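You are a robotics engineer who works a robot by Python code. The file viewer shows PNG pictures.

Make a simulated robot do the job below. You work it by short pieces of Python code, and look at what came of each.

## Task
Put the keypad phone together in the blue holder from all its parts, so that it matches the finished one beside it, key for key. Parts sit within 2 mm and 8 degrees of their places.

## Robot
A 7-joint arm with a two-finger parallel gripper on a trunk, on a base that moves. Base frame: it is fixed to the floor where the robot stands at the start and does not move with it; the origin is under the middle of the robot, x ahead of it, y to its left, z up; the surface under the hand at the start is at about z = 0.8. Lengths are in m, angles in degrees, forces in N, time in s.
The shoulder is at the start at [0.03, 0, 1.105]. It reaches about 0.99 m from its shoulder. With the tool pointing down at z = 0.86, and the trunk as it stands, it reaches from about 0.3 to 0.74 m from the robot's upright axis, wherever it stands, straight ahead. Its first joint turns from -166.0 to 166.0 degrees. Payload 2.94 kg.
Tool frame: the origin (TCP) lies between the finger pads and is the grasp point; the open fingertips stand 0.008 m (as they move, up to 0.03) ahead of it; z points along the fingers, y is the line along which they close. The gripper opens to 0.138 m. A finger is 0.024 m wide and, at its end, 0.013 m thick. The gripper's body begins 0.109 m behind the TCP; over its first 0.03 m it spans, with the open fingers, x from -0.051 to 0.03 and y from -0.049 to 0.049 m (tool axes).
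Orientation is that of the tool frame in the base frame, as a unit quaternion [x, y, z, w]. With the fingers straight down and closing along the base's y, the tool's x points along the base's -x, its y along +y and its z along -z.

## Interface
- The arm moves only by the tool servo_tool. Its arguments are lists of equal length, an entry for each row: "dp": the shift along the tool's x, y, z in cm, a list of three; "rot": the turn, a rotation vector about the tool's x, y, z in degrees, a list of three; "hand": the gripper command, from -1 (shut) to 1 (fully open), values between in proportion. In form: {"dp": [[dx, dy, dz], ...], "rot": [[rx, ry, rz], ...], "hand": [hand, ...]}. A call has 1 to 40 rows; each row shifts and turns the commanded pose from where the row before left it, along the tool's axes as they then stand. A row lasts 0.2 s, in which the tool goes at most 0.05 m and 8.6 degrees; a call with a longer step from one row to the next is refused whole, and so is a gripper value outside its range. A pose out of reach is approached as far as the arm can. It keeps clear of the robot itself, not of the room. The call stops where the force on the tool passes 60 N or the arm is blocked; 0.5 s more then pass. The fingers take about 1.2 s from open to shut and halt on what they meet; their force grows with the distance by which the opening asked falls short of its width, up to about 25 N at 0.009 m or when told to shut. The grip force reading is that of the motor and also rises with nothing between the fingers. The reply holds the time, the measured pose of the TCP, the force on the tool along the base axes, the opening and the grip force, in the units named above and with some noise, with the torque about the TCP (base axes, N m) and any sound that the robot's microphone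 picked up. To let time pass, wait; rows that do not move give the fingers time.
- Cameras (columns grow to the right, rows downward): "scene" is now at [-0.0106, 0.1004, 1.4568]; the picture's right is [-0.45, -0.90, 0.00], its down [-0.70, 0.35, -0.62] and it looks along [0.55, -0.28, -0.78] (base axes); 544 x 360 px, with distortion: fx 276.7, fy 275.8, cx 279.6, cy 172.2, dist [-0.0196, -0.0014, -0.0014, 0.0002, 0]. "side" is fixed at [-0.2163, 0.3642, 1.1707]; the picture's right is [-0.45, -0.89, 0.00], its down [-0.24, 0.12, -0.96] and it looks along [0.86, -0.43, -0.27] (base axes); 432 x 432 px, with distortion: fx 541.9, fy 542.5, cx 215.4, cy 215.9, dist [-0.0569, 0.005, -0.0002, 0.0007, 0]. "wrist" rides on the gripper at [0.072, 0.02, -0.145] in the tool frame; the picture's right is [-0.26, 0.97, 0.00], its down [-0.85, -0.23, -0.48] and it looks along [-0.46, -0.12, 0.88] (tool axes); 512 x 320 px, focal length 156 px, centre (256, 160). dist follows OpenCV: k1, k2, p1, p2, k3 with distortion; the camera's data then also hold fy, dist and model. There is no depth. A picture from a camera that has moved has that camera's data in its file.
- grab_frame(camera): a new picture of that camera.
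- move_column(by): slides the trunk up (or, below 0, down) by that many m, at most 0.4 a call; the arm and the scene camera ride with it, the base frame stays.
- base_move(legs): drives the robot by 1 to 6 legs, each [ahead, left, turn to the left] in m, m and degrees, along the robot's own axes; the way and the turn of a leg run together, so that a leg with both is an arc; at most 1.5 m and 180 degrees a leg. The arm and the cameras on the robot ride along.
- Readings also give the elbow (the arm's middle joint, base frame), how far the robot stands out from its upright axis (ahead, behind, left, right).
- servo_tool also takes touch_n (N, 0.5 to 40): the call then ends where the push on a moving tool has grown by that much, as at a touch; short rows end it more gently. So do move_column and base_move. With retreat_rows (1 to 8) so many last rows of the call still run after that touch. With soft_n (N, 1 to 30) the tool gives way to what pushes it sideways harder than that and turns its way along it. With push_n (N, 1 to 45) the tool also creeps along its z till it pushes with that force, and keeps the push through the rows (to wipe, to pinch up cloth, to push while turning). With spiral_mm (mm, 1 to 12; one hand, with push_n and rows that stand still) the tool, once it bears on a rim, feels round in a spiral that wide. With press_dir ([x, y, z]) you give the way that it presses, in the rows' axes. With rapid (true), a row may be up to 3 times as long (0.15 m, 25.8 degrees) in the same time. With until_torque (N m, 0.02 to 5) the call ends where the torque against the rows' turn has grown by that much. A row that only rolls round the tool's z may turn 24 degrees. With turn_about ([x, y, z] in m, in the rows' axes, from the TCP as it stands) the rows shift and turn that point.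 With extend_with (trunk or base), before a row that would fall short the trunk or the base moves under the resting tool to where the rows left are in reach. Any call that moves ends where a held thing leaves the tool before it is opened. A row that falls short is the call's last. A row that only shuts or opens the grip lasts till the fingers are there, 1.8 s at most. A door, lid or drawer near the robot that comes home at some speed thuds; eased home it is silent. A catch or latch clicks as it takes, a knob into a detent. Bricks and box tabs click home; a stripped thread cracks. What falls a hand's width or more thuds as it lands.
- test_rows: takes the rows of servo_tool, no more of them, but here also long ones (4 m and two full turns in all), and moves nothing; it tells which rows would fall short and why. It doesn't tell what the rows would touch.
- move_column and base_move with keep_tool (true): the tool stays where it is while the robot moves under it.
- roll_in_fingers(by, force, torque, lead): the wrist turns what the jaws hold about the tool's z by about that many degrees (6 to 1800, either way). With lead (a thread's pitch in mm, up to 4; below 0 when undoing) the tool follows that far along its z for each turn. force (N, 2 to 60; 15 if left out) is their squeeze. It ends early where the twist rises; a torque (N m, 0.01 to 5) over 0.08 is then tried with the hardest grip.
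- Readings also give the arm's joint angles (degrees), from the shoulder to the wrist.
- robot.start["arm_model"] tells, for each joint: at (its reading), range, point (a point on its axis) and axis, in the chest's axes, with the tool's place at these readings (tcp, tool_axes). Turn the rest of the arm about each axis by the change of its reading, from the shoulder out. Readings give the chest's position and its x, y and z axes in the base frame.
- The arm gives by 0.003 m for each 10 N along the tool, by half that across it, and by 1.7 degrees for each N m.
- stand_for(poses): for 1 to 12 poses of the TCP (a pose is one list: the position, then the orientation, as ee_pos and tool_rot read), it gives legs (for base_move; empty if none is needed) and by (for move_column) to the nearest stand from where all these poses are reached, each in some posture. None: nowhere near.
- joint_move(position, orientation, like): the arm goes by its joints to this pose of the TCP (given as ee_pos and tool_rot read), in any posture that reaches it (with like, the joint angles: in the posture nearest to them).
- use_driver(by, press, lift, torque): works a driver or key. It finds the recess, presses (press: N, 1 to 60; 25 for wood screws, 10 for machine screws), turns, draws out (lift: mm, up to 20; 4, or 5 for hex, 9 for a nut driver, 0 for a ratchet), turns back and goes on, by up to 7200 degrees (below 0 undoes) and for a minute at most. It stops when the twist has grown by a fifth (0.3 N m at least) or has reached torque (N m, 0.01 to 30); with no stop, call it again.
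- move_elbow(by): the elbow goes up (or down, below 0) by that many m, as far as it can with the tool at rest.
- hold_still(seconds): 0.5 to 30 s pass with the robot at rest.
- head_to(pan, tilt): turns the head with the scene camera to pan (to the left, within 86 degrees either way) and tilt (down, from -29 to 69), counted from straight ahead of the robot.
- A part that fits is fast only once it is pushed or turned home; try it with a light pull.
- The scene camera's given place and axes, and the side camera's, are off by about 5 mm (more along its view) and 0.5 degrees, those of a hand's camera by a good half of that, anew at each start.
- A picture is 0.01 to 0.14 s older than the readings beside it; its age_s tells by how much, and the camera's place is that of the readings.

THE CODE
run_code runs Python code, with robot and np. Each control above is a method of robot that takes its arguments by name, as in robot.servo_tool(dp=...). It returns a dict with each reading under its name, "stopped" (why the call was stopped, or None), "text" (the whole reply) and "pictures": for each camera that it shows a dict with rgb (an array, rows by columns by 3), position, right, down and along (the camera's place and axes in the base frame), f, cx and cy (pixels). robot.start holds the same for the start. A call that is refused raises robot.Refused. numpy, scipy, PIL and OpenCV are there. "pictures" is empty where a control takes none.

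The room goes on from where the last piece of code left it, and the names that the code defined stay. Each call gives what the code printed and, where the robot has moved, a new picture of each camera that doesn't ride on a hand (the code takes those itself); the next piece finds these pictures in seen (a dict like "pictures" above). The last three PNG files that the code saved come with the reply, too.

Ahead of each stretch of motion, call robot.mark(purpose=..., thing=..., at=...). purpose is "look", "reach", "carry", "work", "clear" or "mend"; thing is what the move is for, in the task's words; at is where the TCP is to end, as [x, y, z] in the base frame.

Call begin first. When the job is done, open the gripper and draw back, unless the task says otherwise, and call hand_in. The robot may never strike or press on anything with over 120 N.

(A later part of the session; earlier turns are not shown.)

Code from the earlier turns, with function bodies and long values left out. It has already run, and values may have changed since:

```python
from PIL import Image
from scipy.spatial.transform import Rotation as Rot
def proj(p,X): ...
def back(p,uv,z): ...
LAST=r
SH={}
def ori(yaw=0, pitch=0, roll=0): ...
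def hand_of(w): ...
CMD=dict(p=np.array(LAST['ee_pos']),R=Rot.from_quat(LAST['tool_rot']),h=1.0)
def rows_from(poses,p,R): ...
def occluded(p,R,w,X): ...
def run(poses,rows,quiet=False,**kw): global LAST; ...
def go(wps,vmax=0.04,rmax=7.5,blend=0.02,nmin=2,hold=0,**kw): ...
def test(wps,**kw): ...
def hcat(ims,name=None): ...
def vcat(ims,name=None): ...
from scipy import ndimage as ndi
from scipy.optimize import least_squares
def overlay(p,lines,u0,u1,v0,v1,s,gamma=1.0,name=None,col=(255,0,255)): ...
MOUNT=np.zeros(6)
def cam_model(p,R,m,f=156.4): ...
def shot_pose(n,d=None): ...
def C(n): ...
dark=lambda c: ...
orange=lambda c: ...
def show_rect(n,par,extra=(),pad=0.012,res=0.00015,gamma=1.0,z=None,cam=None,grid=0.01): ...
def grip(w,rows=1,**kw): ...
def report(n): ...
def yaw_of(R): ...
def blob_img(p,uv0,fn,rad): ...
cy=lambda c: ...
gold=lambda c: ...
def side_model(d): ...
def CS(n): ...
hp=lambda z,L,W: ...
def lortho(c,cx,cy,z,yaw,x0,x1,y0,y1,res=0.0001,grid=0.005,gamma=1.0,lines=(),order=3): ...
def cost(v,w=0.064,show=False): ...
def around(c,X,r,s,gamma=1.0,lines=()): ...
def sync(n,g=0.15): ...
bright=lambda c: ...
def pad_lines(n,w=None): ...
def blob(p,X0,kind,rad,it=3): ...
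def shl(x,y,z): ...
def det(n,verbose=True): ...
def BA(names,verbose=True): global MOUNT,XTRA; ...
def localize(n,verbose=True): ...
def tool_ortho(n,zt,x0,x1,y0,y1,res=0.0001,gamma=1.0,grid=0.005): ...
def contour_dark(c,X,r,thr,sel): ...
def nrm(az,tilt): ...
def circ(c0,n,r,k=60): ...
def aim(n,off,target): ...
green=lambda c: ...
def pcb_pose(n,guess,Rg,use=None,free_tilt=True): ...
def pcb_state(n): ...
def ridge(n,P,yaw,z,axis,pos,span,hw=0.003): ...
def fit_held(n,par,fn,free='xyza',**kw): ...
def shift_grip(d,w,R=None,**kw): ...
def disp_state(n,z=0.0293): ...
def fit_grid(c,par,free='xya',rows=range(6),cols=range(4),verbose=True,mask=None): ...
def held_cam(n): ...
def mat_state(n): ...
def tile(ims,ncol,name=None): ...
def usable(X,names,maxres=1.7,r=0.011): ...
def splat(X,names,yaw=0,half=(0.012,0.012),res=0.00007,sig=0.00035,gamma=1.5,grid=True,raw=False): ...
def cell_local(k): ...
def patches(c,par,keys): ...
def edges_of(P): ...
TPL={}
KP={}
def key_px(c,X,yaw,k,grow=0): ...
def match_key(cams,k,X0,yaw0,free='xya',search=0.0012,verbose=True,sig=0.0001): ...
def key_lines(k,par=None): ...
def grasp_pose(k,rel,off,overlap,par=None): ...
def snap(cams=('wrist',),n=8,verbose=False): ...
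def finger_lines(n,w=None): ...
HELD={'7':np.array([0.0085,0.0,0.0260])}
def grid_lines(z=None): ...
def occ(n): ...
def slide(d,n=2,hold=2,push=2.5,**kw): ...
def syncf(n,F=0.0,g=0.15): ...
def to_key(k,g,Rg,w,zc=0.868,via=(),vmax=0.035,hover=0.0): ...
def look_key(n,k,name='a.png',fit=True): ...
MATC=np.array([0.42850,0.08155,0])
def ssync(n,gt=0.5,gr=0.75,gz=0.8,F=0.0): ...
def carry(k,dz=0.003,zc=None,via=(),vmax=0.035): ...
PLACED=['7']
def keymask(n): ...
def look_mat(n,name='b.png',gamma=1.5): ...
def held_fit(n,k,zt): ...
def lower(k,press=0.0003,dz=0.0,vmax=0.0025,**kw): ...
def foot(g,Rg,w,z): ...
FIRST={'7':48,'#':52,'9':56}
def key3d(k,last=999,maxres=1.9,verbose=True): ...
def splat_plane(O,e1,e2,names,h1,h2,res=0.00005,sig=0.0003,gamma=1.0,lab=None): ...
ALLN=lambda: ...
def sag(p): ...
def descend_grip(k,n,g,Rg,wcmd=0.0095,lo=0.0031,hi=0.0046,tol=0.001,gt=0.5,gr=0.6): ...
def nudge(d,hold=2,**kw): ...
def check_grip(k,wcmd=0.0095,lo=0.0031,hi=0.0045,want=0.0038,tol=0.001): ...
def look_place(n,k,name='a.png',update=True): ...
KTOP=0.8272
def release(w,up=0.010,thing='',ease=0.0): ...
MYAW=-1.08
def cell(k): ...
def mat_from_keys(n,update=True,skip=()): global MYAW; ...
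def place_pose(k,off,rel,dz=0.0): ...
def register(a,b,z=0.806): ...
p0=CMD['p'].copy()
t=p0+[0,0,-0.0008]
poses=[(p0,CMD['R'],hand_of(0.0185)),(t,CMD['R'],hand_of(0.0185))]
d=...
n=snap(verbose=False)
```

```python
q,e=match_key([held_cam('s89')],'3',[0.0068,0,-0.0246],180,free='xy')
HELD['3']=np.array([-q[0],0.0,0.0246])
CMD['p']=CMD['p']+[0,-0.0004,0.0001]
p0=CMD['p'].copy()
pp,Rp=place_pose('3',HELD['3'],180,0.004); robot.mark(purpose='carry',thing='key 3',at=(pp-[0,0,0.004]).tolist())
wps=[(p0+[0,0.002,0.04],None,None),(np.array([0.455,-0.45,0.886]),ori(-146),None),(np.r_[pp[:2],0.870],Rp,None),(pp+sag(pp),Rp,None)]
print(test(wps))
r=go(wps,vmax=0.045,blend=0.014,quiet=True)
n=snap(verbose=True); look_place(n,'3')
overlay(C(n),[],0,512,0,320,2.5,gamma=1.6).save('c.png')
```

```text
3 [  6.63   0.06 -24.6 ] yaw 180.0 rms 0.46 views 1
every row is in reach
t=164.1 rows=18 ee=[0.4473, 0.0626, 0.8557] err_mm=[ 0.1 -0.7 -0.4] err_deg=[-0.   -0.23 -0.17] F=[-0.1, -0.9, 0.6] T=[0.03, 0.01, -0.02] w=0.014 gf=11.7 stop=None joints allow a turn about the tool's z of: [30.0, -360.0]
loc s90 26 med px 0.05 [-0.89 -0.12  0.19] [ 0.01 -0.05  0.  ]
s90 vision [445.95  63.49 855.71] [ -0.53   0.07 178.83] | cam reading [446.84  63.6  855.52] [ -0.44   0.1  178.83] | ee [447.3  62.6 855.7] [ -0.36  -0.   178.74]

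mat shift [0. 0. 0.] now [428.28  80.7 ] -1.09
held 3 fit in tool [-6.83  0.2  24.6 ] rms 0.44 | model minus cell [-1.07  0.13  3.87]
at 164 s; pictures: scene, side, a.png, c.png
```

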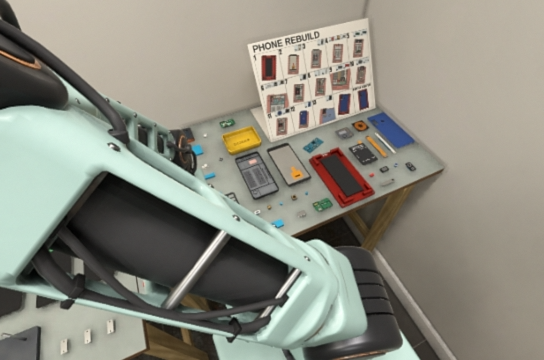

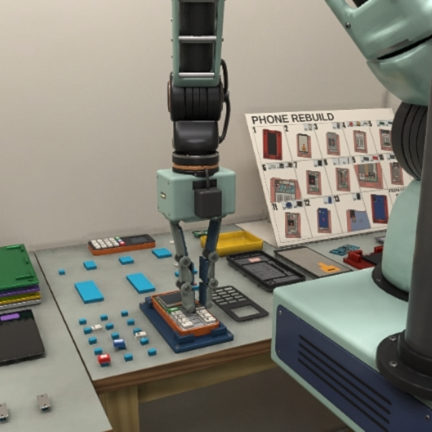

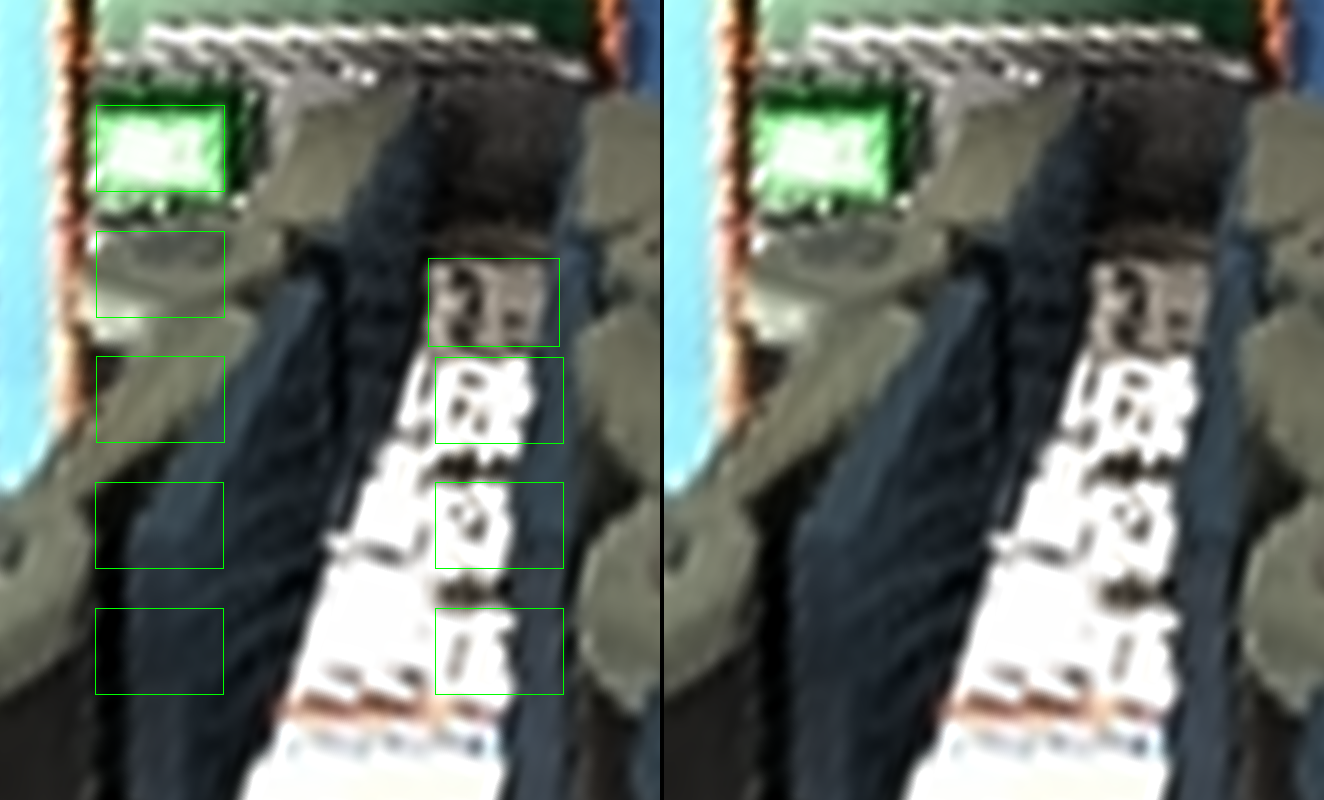

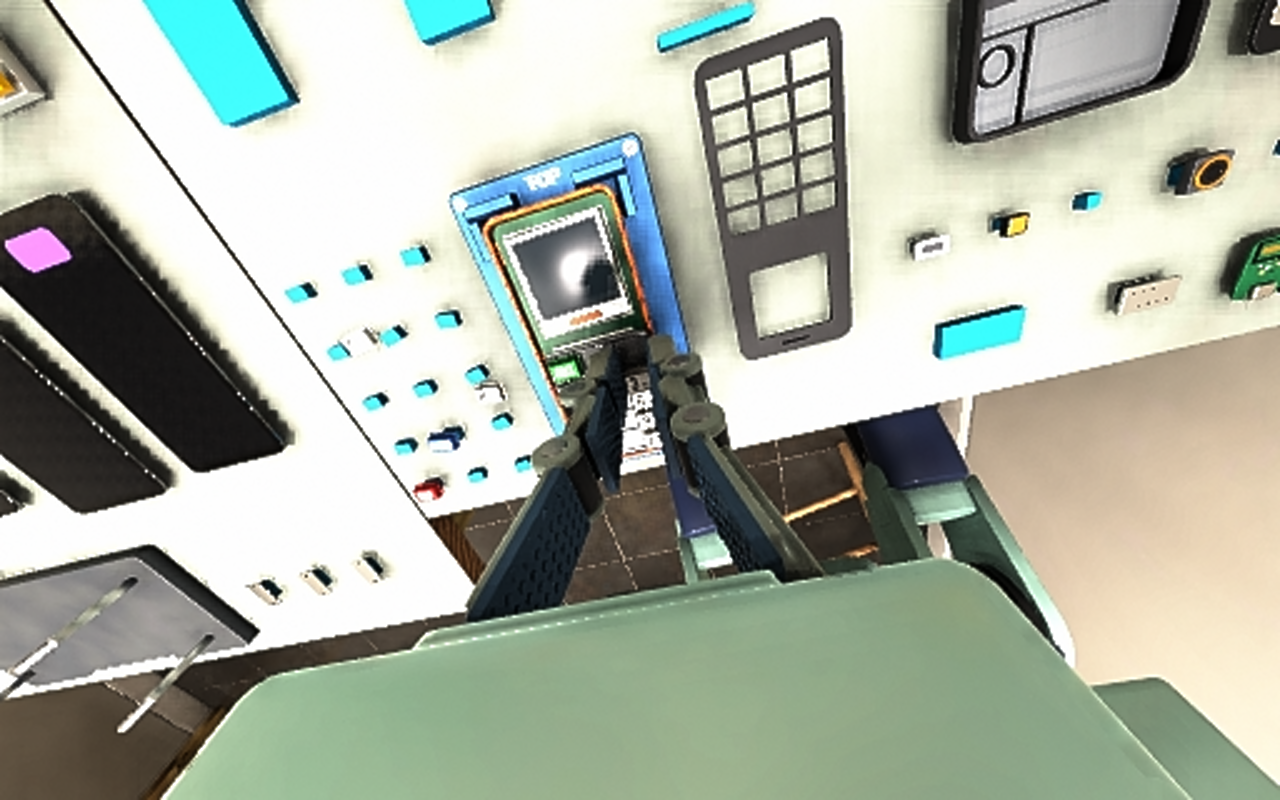

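```python
for kk in('CALL','6','9'):
    q,e=match_key([C('s90')],kk,np.r_[cell(kk)[:2],KTOP],MYAW,free='xy',verbose=False); print(kk,((q[:2]-cell(kk)[:2])*1000).round(2),round(e,2))
HELD['3']=np.array([-0.00672,0.0001,0.0246])
ssync('s90',gt=0.5,gr=0.6)
r=lower('3',press=0.0002)
n=snap(verbose=True); look_place(n,'3')
for kk in('CALL','6','9'):
    q,e=match_key([C(n)],kk,np.r_[cell(kk)[:2],KTOP],MYAW,free='xy',verbose=False); print(kk,((q[:2]-cell(kk)[:2])*1000).round(2),round(e,2))
```

```text
CALL [-0.45 -0.01] 0.4
6 [-0.42  0.06] 0.17
9 [-0.27  0.15] 0.43
err xyz [-1.22  0.15 -0.4 ] rad/tan -1.08 0.57 [-0.05 -0.34 -0.08]
t=165.1 rows=5 ee=[0.4479, 0.064, 0.8526] err_mm=[0.6 0.6 1. ] err_deg=[ 0.01 -0.06 -0.04] F=[0.5, -0.6, 4.0] T=[0.0, 0.07, -0.01] w=0.014 gf=12.2 stop=None mean force: [-0.22, 0.24, 2.71] joints allow a turn about the tool's z of: [30.0, -360.0]
loc s91 26 med px 0.07 [-1.1   0.22  0.74] [ 0.05 -0.04  0.07]
s91 vision [447.16  63.71 852.14] [ -0.39   0.09 178.9 ] | cam reading [448.26  63.5  851.4 ] [ -0.33   0.16 178.83] | ee [447.9  64.  852.6] [ -0.18  -0.   178.85]

mat shift [0. 0. 0.] now [428.28  80.7 ] -1.09
held 3 fit in tool [-6.75  0.19 24.6 ] rms 0.45 | model minus cell [0.01 0.25 0.31]
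CALL [-0.39  0.11] 0.38
6 [-0.09  0.14] 0.15
9 [-0.06  0.41] 0.72
at 165 s; pictures: scene, side, a.png
```

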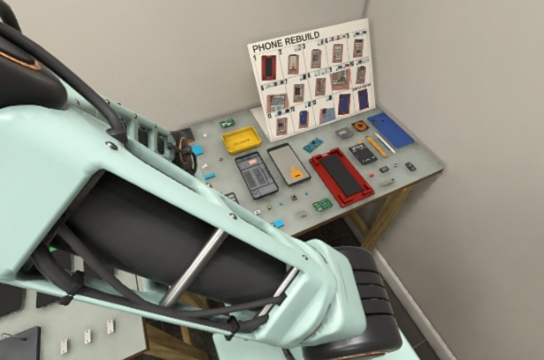

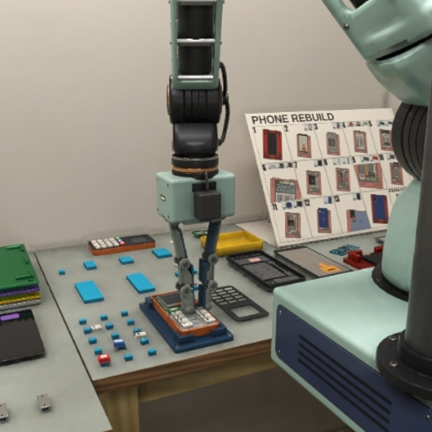

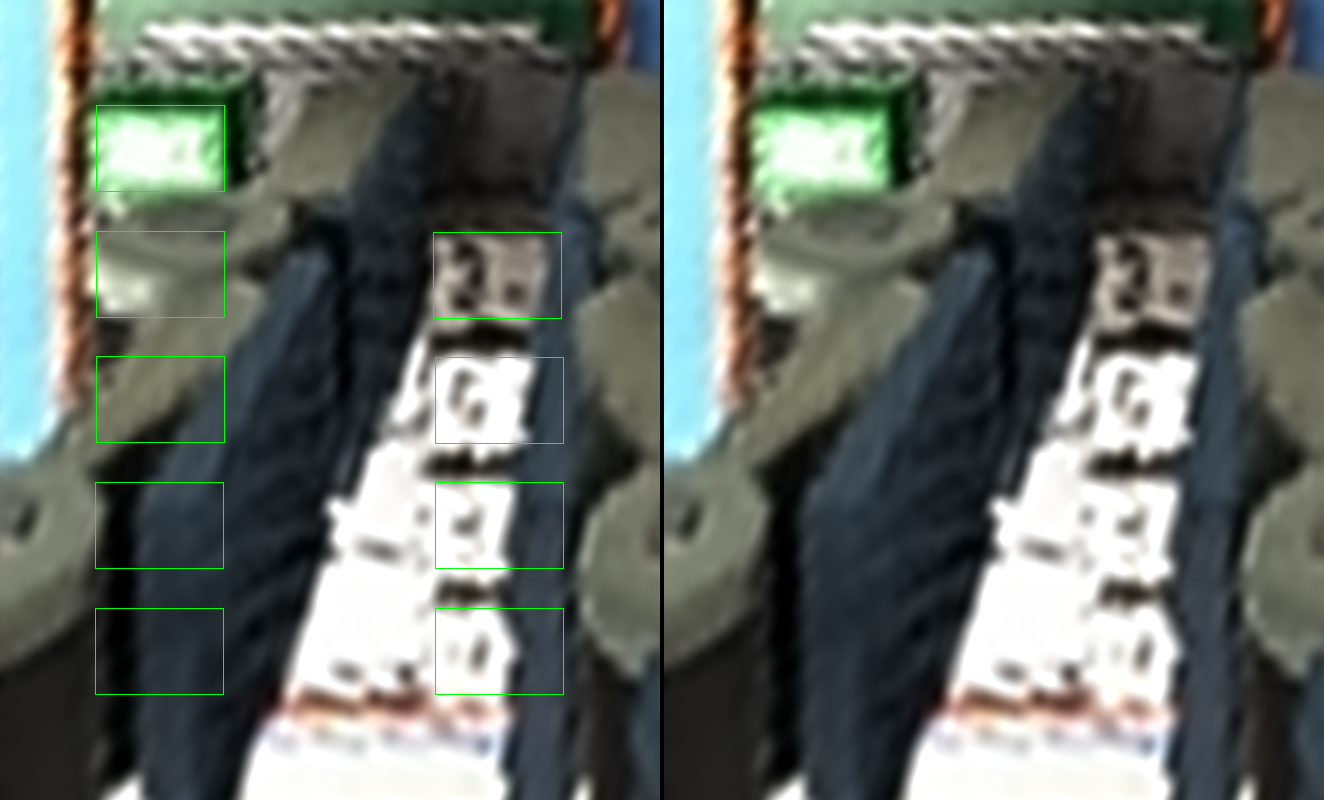

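```python
X=np.array([0.394,0.2168,0.8125]); us=[a for a,b in usable(X,ALLN(),maxres=1.35,r=0.008)]; print(us)
qa,ea=match_key([C(a) for a in us],'END',X,-5,free='xya'); qb,eb=match_key([C(a) for a in us],'END',X,175,free='xya')
i1=splat(X,us,yaw=-5,half=(0.009,0.011),res=0.00005,sig=0.0003,gamma=2.5,grid=False)
X2=KP['MENU'][:3]; us2=[a for a,b in usable(X2,ALLN(),maxres=1.35,r=0.008)]
match_key([C(a) for a in us2],'MENU',X2,-12,free='xya'); match_key([C(a) for a in us2],'MENU',X2,168,free='xya')
i2=splat(X2,us2,yaw=-12,half=(0.009,0.011),res=0.00005,sig=0.0003,gamma=2.5,grid=False)
T_=[Image.fromarray((255-255*TPL[k][::-1,::-1]/TPL[k].max()).astype(np.uint8)).convert('RGB').resize((400,320)) for k in('END','MENU','CALL')]
vcat([hcat([i1,i2]),hcat(T_)]).save('a.png')
g,Rg=grasp_pose('END',180,(0.006,0),0.0039,par=np.r_[qa[:2],0.81245,-5])
print(test([(CMD['p']+[0,0,0.016],None,None),(g+[0,0,0.03],Rg,None),(g,Rg,None)]), LAST['joint angles'], LAST['elbow'] if 'elbow' in LAST else [k for k in LAST])
```

```text
['s5', 's6', 's7', 's8', 's24', 's25', 's26', 's27', 's37', 's38', 's39', 's40', 's41', 's42', 's43', 's44', 's50', 's51', 's52', 's53', 's54', 's55', 's61', 's62', 's66', 's67', 's68', 's72', 's73', 's74', 's77', 's78', 's82', 's83', 's84']
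END [394.05 217.11 812.5 ] yaw -5.0 rms 0.38 views 35
END [394.06 217.26 812.5 ] yaw 175.1 rms 0.41 views 35
MENU [424.74 188.29 812.63] yaw -11.7 rms 0.39 views 38
MENU [424.95 188.54 812.63] yaw 168.5 rms 0.43 views 38
code142:8: RuntimeWarning: divide by zero encountered in divide
  T_=[Image.fromarray((255-255*TPL[k][::-1,::-1]/TPL[k].max()).astype(np.uint8)).convert('RGB').resize((400,320)) for k in('END','MENU','CALL')]
code142:8: RuntimeWarning: invalid value encountered in divide
  T_=[Image.fromarray((255-255*TPL[k][::-1,::-1]/TPL[k].max()).astype(np.uint8)).convert('RGB').resize((400,320)) for k in('END','MENU','CALL')]
code142:8: RuntimeWarning: invalid value encountered in cast
  T_=[Image.fromarray((255-255*TPL[k][::-1,::-1]/TPL[k].max()).astype(np.uint8)).convert('RGB').resize((400,320)) for k in('END','MENU','CALL')]
every row is in reach [-70.9, 34.0, -54.9, 133.2, 50.0, 36.6, 158.6] [0.2299, 0.1266, 1.3901]
at 165 s; pictures: scene, side, a.png
```

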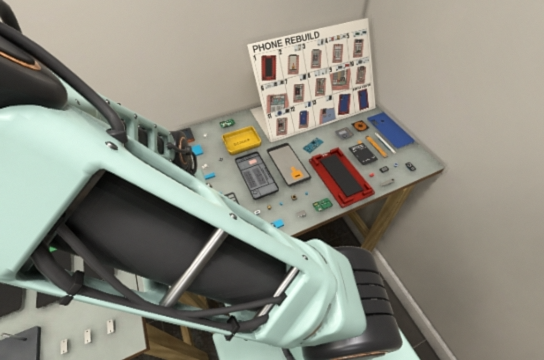

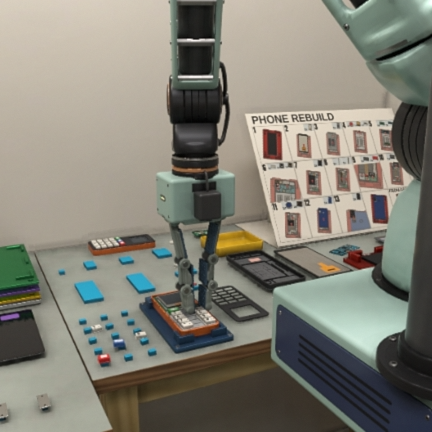

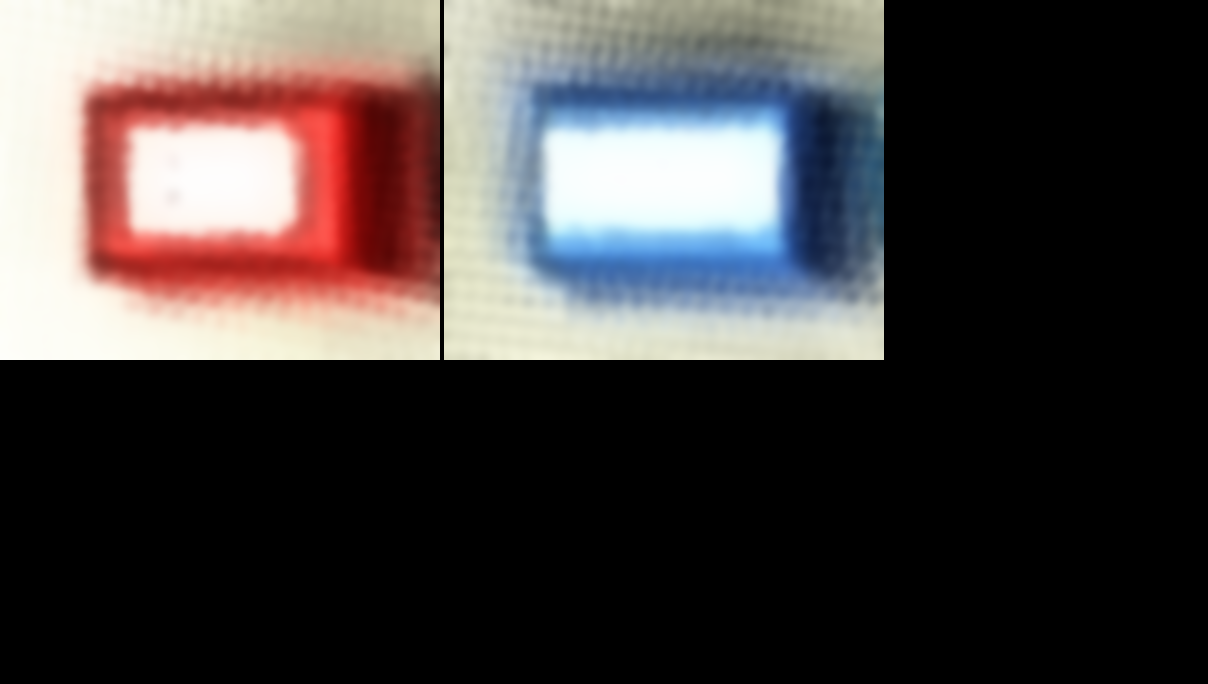

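```python
KP['END']=np.r_[qa[:2],0.81245,-5.0]
ssync('s91',F=2.7*0.6); PLACED.append('3'); FIRST['3']=92
release(0.0175,thing='key 3',ease=0.0012)
g,Rg=grasp_pose('END',180,(0.006,0),0.0039)
r=to_key('END',g,Rg,0.021,vmax=0.035)
n,r,ok=check_grip('END',lo=0.0036,hi=0.0045,want=0.004); print(ok, LAST['joint angles']); look_mat(n)
```

```text
err xyz [-0.1   0.27 -0.27] rad/tan 0.01 0.29 [-0.05 -0.2   0.  ]
t=165.6 rows=2 ee=[0.4478, 0.0644, 0.8528] err_mm=[0.6 0.9 0.2] err_deg=[ 0.01 -0.03 -0.04] F=[-0.5, 0.2, 0.3] T=[0.01, 0.0, -0.02] w=0.0172 gf=0.1 stop=None joints allow a turn about the tool's z of: [30.0, -360.0]
t=167.8 rows=8 ee=[0.3998, 0.2168, 0.8372] err_mm=[-0.2  0.2 -0.7] err_deg=[-0.33  0.24  0.07] F=[0.3, 0.1, -0.7] T=[-0.02, 0.01, 0.0] w=0.0206 gf=0.2 stop=None joints allow a turn about the tool's z of: [0.0, -360.0]
loc s92 9 med px 0.06 [-2.13 -0.59 -1.09] [0.02 0.01 0.05]
s92 vision [399.08 216.59 837.3 ] [  0.14   0.39 175.  ] | cam reading [401.21 217.18 838.39] [  0.12   0.41 174.95] | ee [399.8 216.8 837.2] [  0.35   0.53 175.07]
KP in tool [-5.02 -0.18 24.86] overlap 4.25
END [394.09 217.34 812.45] yaw -4.0 rms 0.37 views 1
in tool [-5.   -0.43 24.86] overlap 4.24
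err xyz [-0.95  0.01 -0.55] rad/tan -0.68 0.66 [-0.25  0.1  -0.  ]
t=168.4 rows=1 ee=[0.3998, 0.2168, 0.8373] err_mm=[ 0.2  0.3 -0.2] err_deg=[-0.18  0.22 -0.04] F=[-0.6, -0.7, 0.8] T=[-0.01, -0.01, 0.03] w=0.0141 gf=10.5 stop=None mean force: [-0.19, 0.18, -0.09] joints allow a turn about the tool's z of: [0.0, -360.0]
loc s93 9 med px 0.08 [-2.05 -0.59 -1.02] [0.01 0.01 0.04]
s93 vision [399.08 216.63 837.38] [  0.13   0.37 174.98] | cam reading [401.13 217.22 838.39] [  0.12   0.39 174.95] | ee [399.8 216.8 837.3] [  0.35   0.35 174.96]
KP in tool [-5.   -0.39 24.93] overlap 4.18
END [393.76 216.84 812.45] yaw -2.7 rms 0.53 views 1
in tool [-5.29  0.14 24.93]
True [-104.0, 64.2, -74.9, 123.8, 74.8, 64.2, 172.2]
grid [430.59  81.97 821.7 ] -0.86 n 4 5 mad 0.04
   7 [-0.23  0.26] -2.7 0.21;   # [-0.15  0.8 ] 0.3 0.27;   9 [0.14 0.86] -0.5 0.39;   6 [-0.01  0.79] -0.1 0.34;   * [0.19 0.11] 7.3 0.03;   4 [0.02 0.43] -0.5 0.38;   1 [-0.04  0.58] -1.4 0.19;   CALL [-0.25  0.6 ] -1.2 0.3;   3 [-0.09  0.74] -0.0 0.33;
at 168 s; pictures: scene, side, a.png, b.png
```

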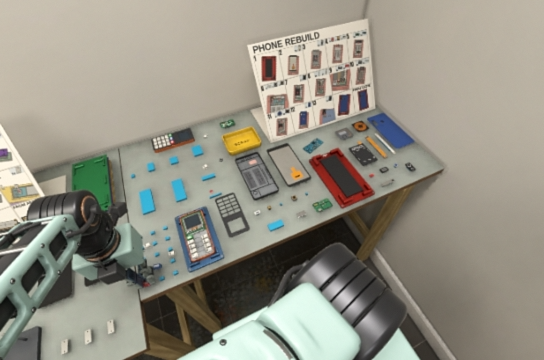

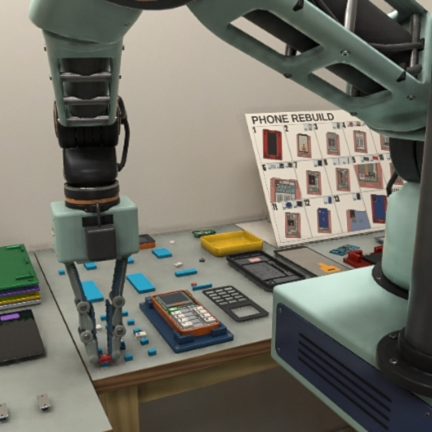

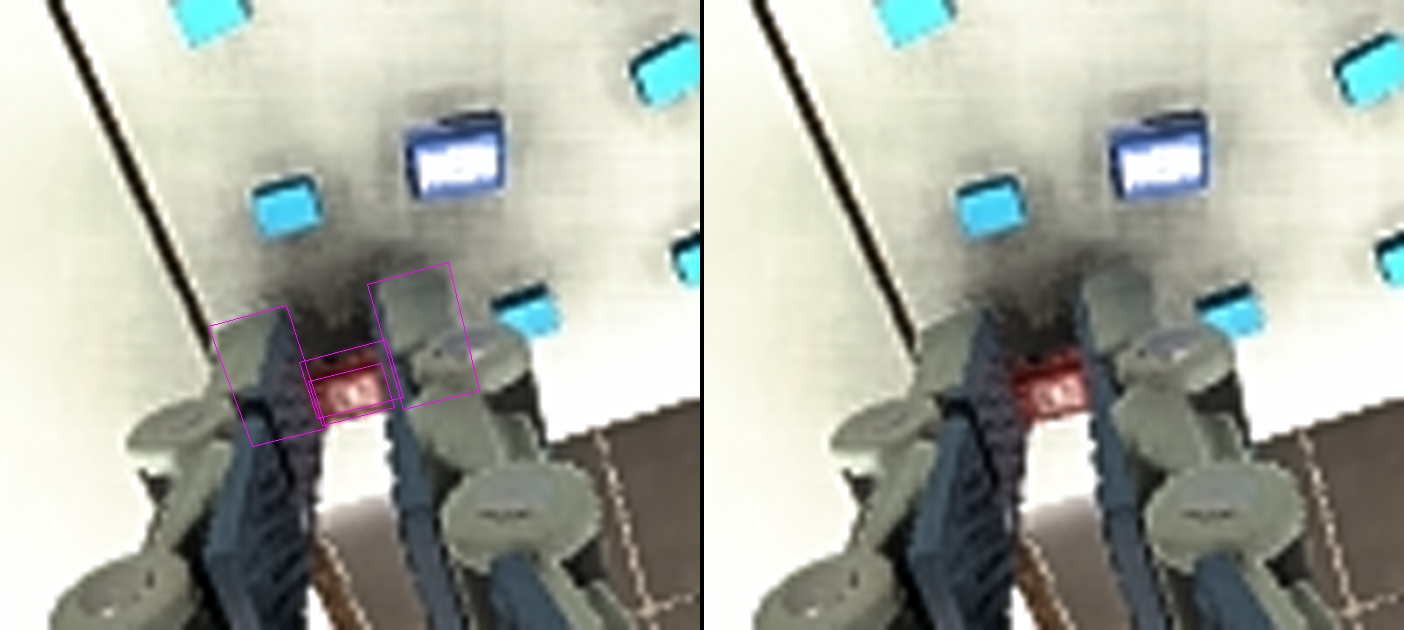

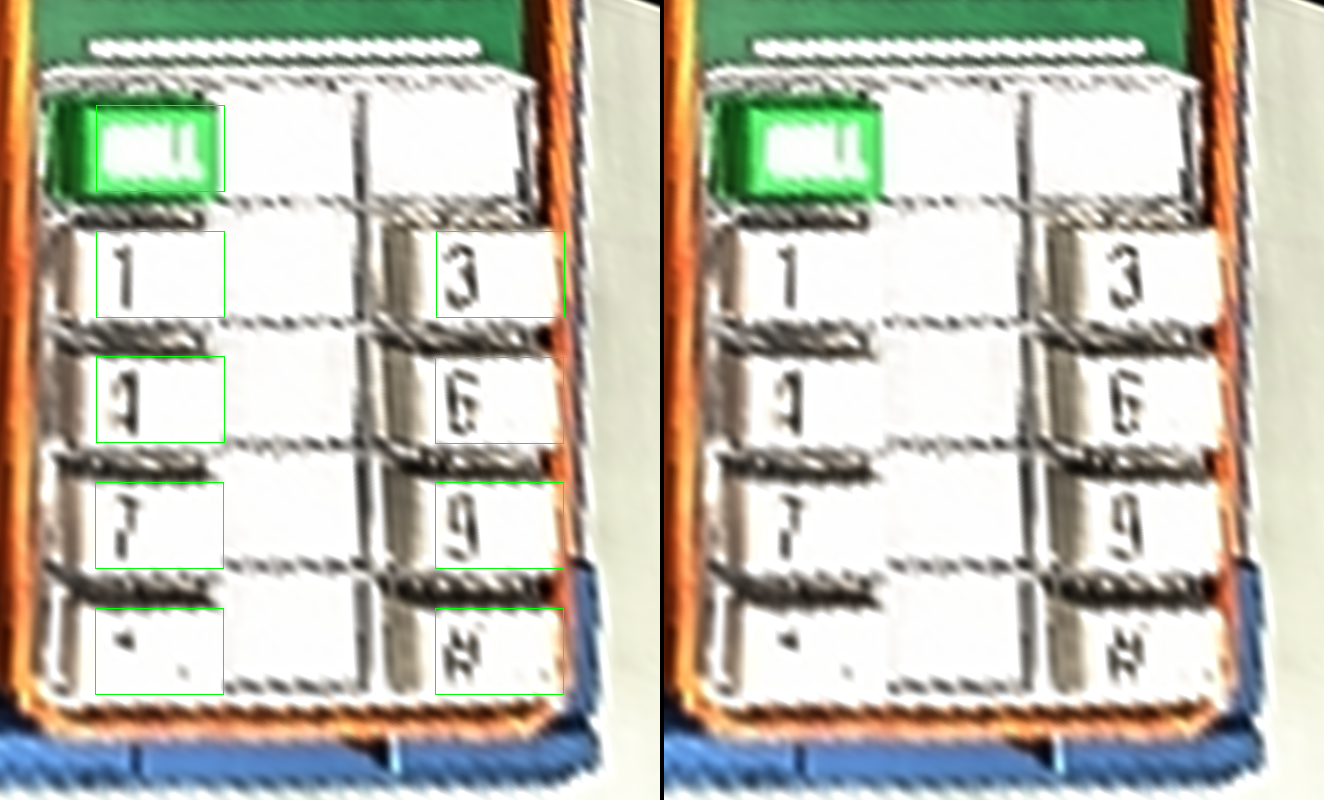

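```python
HELD['END']=np.array([-0.0051,0.0001,0.02493])
MATC[:2]+=[0.0001,0.0002]
ssync('s93'); r=carry('END',dz=0.0035,vmax=0.03); print(LAST['joint angles']); n=snap(verbose=True); look_place(n,'END')
def nb(n,ks):
    for kk in ks:
        q,e=match_key([C(n)],kk,np.r_[cell(kk)[:2],KTOP],MYAW,free='xy',verbose=False); print(kk,((q[:2]-cell(kk)[:2])*1000).round(2),round(e,2),end='; ')
nb(n,('3','6','9','CALL'))
```

```text
err xyz [-0.57  0.09 -0.09] rad/tan -0.35 0.45 [-0.2   0.08 -0.02]
t=170.5 rows=9 ee=[0.4598, 0.062, 0.8557] err_mm=[ 1.5 -1.4  0.3] err_deg=[-0.12 -0.11  0.29] F=[-0.6, -0.2, -1.2] T=[0.02, 0.02, 0.0] w=0.0141 gf=10.6 stop=None joints allow a turn about the tool's z of: [30.0, -360.0]
[-84.0, 59.5, -78.3, 131.3, 72.5, 62.1, 141.1]
loc s94 25 med px 0.04 [-1.32 -0.7   0.1 ] [ 0.14 -0.07  0.1 ]
s94 vision [458.35  62.   855.35] [ -0.31   0.22 179.12] | cam reading [459.67  62.7  855.24] [ -0.2    0.44 179.02] | ee [459.8  62.  855.7] [ -0.18   0.18 179.2 ]

mat shift [0. 0. 0.] now [428.38  80.9 ] -1.09
held END fit in tool [-5.32  0.16 24.93] rms 0.36 | model minus cell [ 0.11 -1.51  3.2 ]
3 [-0.57  0.61] 0.33; 6 [-0.37  0.56] 0.41; 9 [-0.25  0.61] 0.49; CALL [0.22 0.99] 1.0;
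at 171 s; pictures: scene, side, a.png
```

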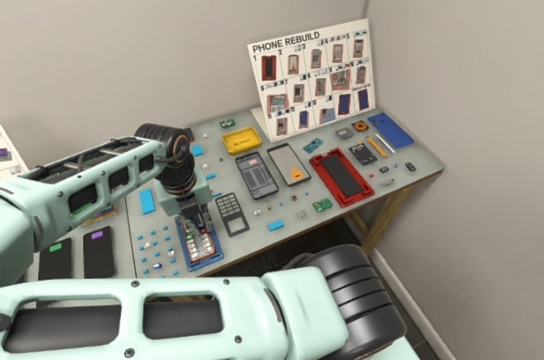

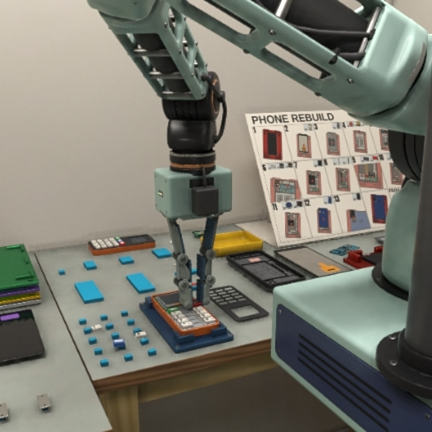

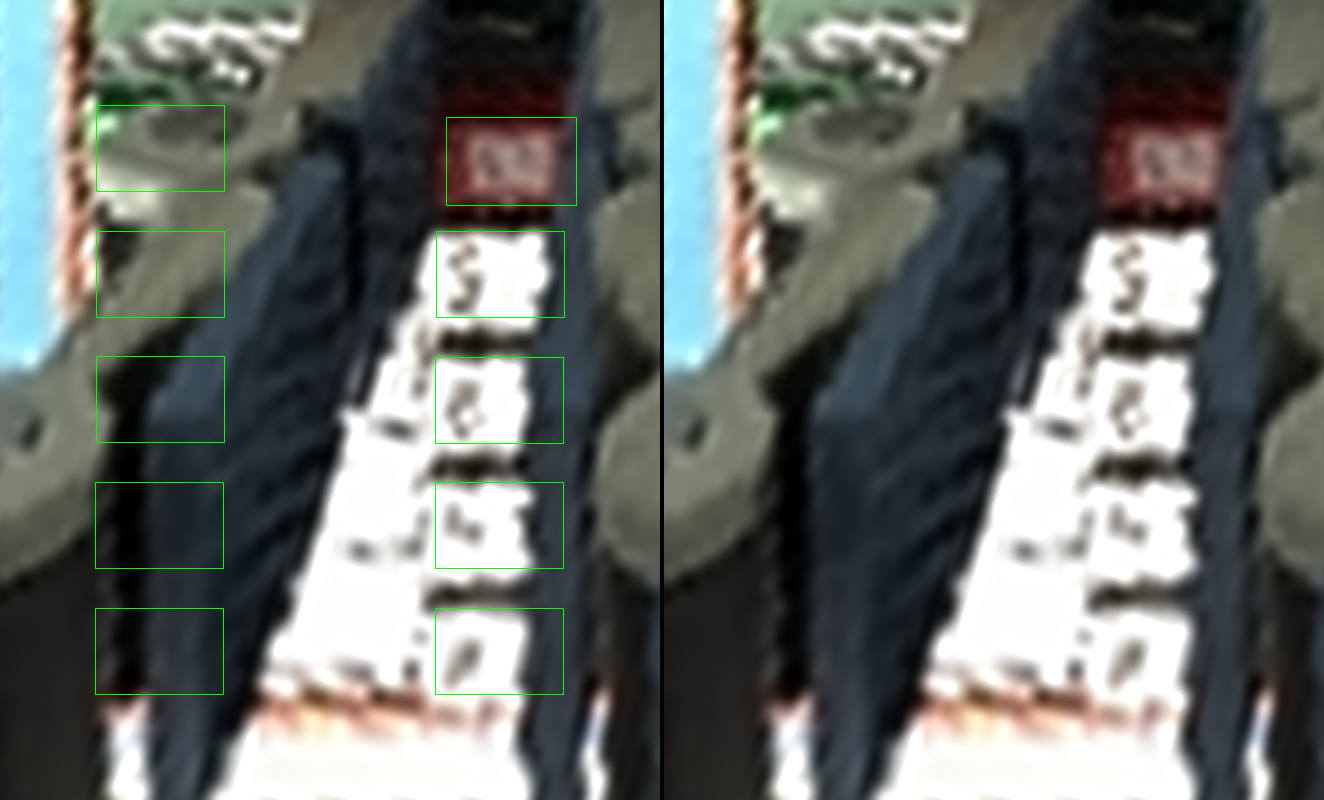

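```python
MATC[:2]=[0.42805,0.0813]; HELD['END'][0]=-0.0052
ssync('s94',gt=0.65,gr=0.6)
r=lower('END',press=0.0,dz=0.0018)
n=snap(verbose=True); look_place(n,'END'); nb(n,('3','6','9'))
```

```text
err xyz [ 0.03 -1.43 -0.1 ] rad/tan -0.47 -1.35 [-0.15 -0.2   0.21]
t=171.4 rows=4 ee=[0.4601, 0.0648, 0.8535] err_mm=[ 2.   1.  -0.4] err_deg=[-0.09 -0.08  0.26] F=[-0.3, -0.3, -0.3] T=[0.01, 0.01, -0.01] w=0.0141 gf=10.4 stop=None mean force: [0.11, 0.15, -0.25] joints allow a turn about the tool's z of: [30.0, -360.0]
loc s95 25 med px 0.07 [-0.89 -0.43 -0.4 ] [ 0.07 -0.08  0.06]
s95 vision [458.47  64.3  853.64] [ -0.25   0.12 179.09] | cam reading [459.36  64.73 854.04] [ -0.13   0.24 179.03] | ee [460.1  64.8 853.5] [ -0.18   0.18 179.2 ]

mat shift [0. 0. 0.] now [428.05  81.3 ] -1.09
held END fit in tool [-5.34  0.15 24.93] rms 0.43 | model minus cell [0.44 0.43 1.5 ]
3 [-0.15  0.15] 0.21; 6 [-0.3  0.3] 0.75; 9 [0.16 0.22] 0.76;
at 171 s; pictures: scene, side, a.png
```

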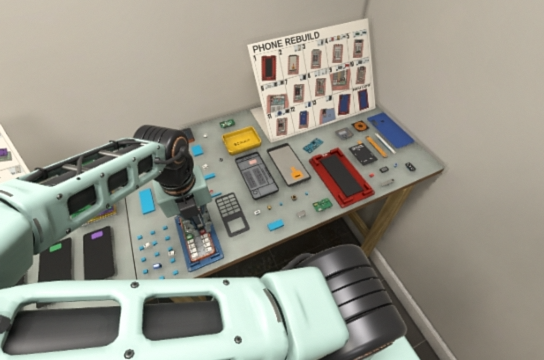

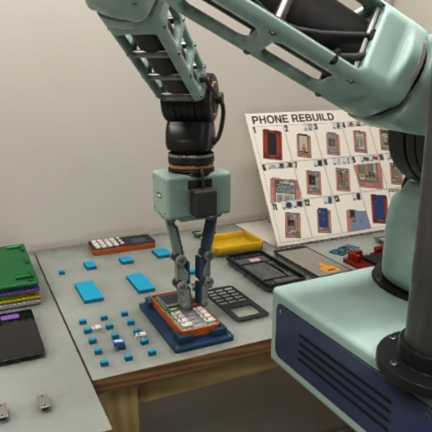

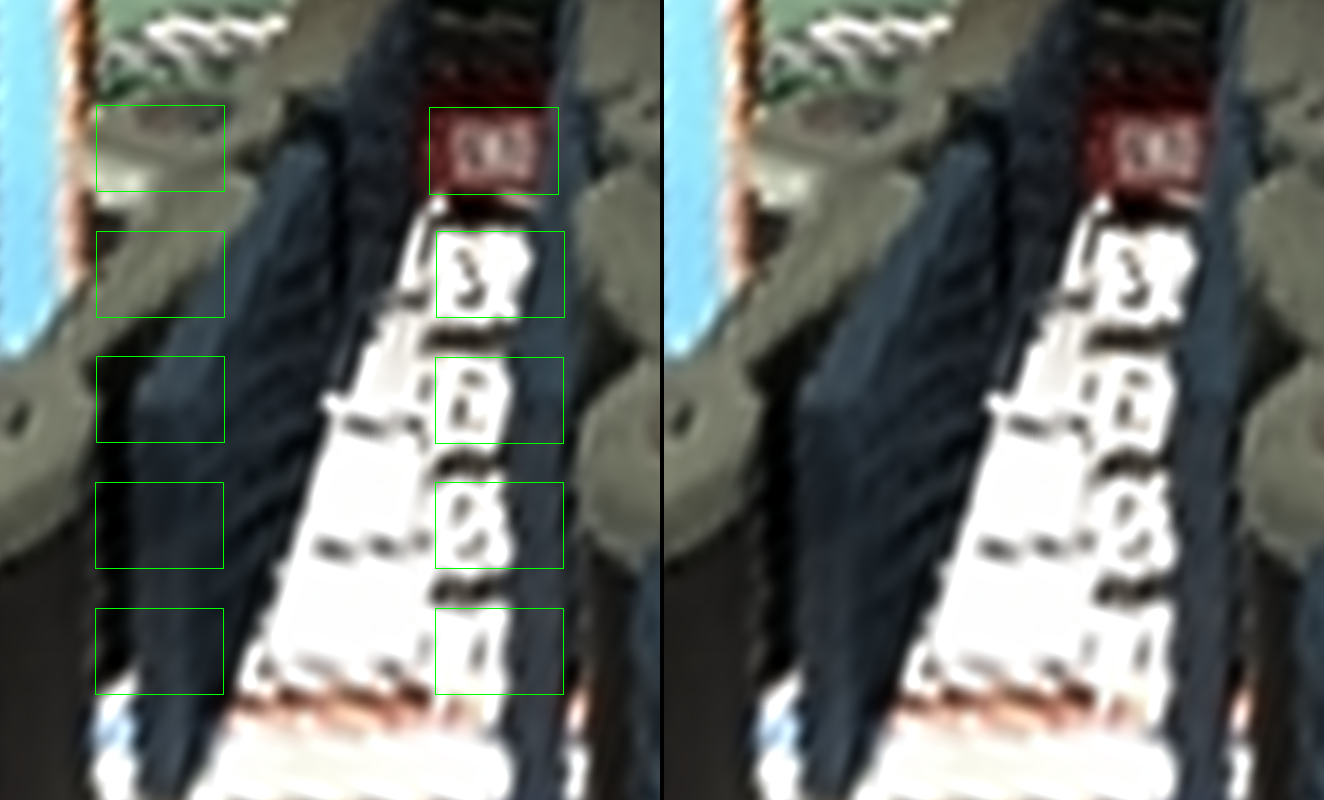

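```python
ssync('s95',gt=0.6,gr=0.6)
r=lower('END',press=0.0001)
n=snap(verbose=True); look_place(n,'END'); nb(n,('3','6','9'))
```

```text
err xyz [ 0.37  0.48 -0.29] rad/tan 0.52 0.32 [-0.06 -0.13  0.15]
t=172.4 rows=4 ee=[0.4588, 0.0632, 0.852] err_mm=[ 0.7 -0.6 -0. ] err_deg=[-0.09 -0.06  0.23] F=[0.3, 0.3, 0.2] T=[-0.02, -0.02, 0.01] w=0.0141 gf=10.8 stop=None mean force: [-0.54, -0.25, 0.56] joints allow a turn about the tool's z of: [30.0, -360.0]
loc s96 25 med px 0.06 [-0.63 -0.66  1.17] [ 0.06 -0.1   0.12]
s96 vision [457.91  63.66 852.24] [ -0.37   0.15 179.06] | cam reading [458.54  64.32 851.07] [ -0.22   0.25 178.94] | ee [458.8  63.2 852. ] [ -0.18   0.18 179.2 ]

mat shift [0. 0. 0.] now [428.05  81.3 ] -1.09
held END fit in tool [-5.35  0.17 24.93] rms 0.44 | model minus cell [-0.08 -0.22  0.09]
3 [-0.03 -0.21] 0.25; 6 [-0.08 -0.01] 0.39; 9 [ 0.01 -0.  ] 0.24;
at 172 s; pictures: scene, side, a.png
```

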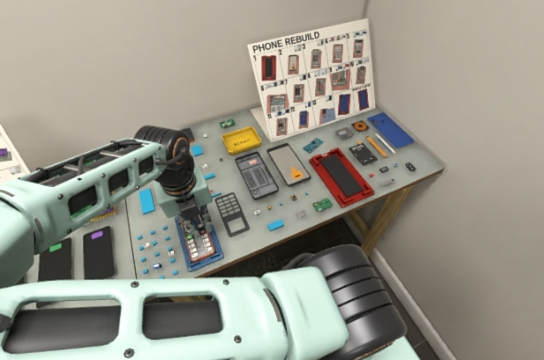

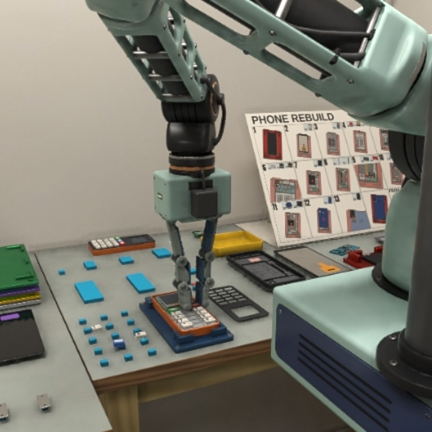

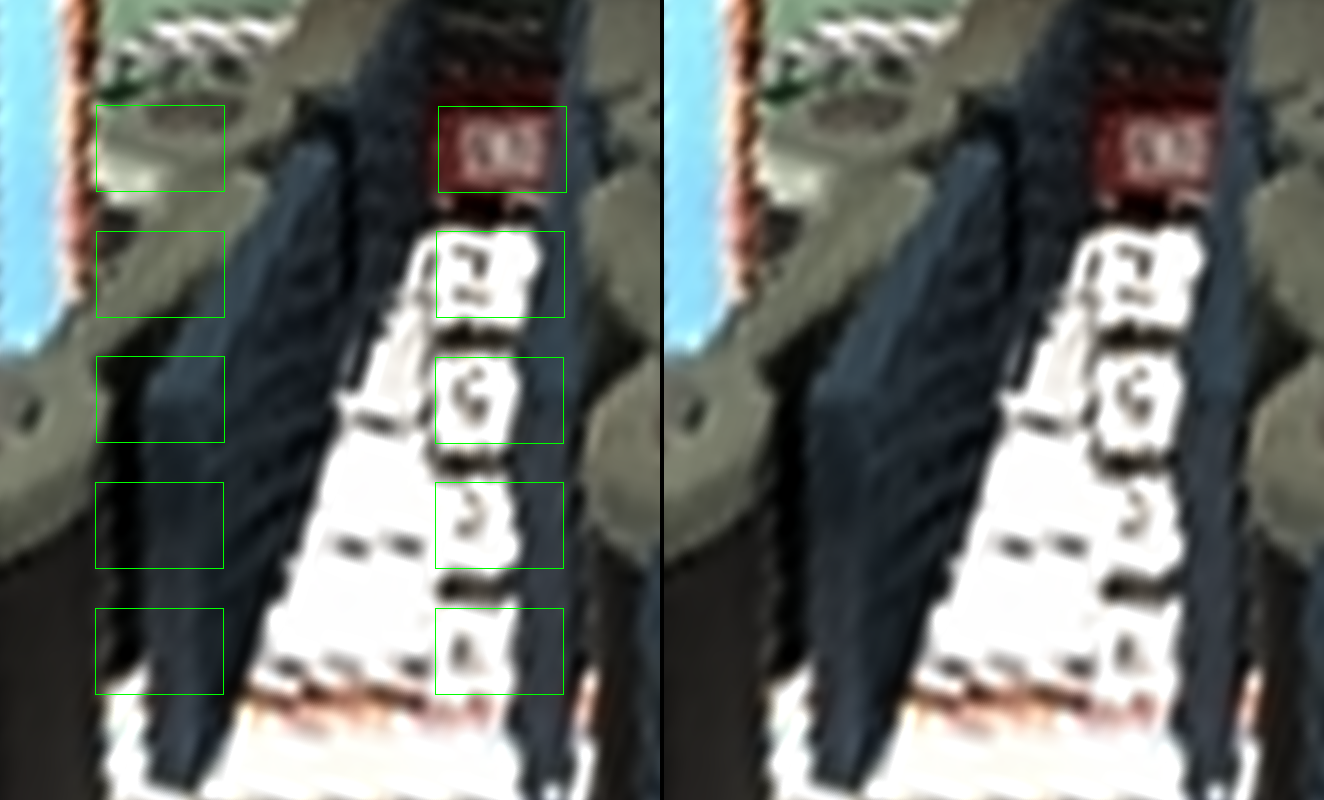

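```python
us=[a for a,b in usable(KP['5'][:3],ALLN(),maxres=1.5,r=0.008)]
q,e=match_key([C(a) for a in us],'5',KP['5'][:3],KP['5'][3],free='xyza'); KP['5']=np.r_[q[:2],0.80555,q[3]]
q,e=match_key([C(a) for a in us],'5',KP['5'][:3],KP['5'][3],free='xya'); KP['5']=q
ssync('s96'); PLACED.append('END'); FIRST['END']=97; MATC[1]=0.08105
release(0.0175,thing='end key',ease=0.0008)
g,Rg=grasp_pose('5',180,(-0.005,0),0.0040)
r=to_key('5',g,Rg,0.021,vmax=0.04,hover=0.0003)
n,r,ok=check_grip('5',lo=0.0037,hi=0.0045,want=0.0041); print(ok, LAST['joint angles'])
```

```text
5 [677.85  -2.32 805.85] yaw 20.0 rms 0.4 views 14
5 [677.9   -2.34 805.55] yaw 20.4 rms 0.47 views 14
err xyz [-0.19 -0.17  0.21] rad/tan -0.23 -0.09 [-0.07 -0.19  0.1 ]
t=173.0 rows=2 ee=[0.4588, 0.0636, 0.8522] err_mm=[ 0.8 -0.2 -0.8] err_deg=[-0.08 -0.04  0.22] F=[-0.1, 0.5, 0.4] T=[-0.02, 0.04, 0.0] w=0.0179 gf=0.0 stop=None joints allow a turn about the tool's z of: [30.0, -360.0]
t=175.4 rows=9 ee=[0.6739, -0.0045, 0.8308] err_mm=[ 0.7 -0.4 -0.3] err_deg=[ 0.13 -0.09  0.18] F=[0.3, 0.1, 0.6] T=[-0.04, -0.02, -0.03] w=0.0206 gf=0.1 stop=None joints allow a turn about the tool's z of: [50.0, -360.0]
loc s97 6 med px 0.07 [-1.1   0.51 -0.34] [-0.03  0.02  0.07]
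s97 vision [672.74  -3.65 830.04] [   0.12    0.11 -159.36] | cam reading [673.84  -4.16 830.38] [   0.15    0.15 -159.43] | ee [673.9  -4.5 830.8] [   0.16    0.16 -159.38]
KP in tool [ 5.24  0.62 24.5 ] overlap 4.61
5 [678.11  -1.94 805.55] yaw 19.0 rms 0.37 views 1
in tool [ 5.59  0.32 24.5 ] overlap 4.6
err xyz [-0.47  0.44 -1.04] rad/tan -0.42 0.49 [ 0.09 -0.07  0.2 ]
t=176.1 rows=2 ee=[0.6756, -0.0041, 0.8319] err_mm=[ 2.6 -0.2  0.8] err_deg=[ 0.12 -0.08  0.15] F=[-0.6, -1.3, 1.3] T=[-0.01, 0.0, 0.03] w=0.0142 gf=10.8 stop=None joints allow a turn about the tool's z of: [50.0, -360.0]
loc s98 6 med px 0.11 [-0.96  0.24  0.42] [0.   0.03 0.1 ]
s98 vision [673.3   -4.07 831.09] [   0.2    -0.01 -159.35] | cam reading [674.26  -4.31 830.68] [   0.24   -0.02 -159.45] | ee [675.6  -4.1 831.9] [   0.16    0.16 -159.38]
KP in tool [ 5.19 -0.32 25.55] overlap 3.56
5 [678.06  -2.48 805.55] yaw 21.9 rms 0.44 views 1
in tool [ 4.95  0.17 25.55]
True [-47.4, 70.0, -67.7, 90.8, 68.9, 68.9, 123.9]
at 176 s; pictures: scene, side, a.png
```

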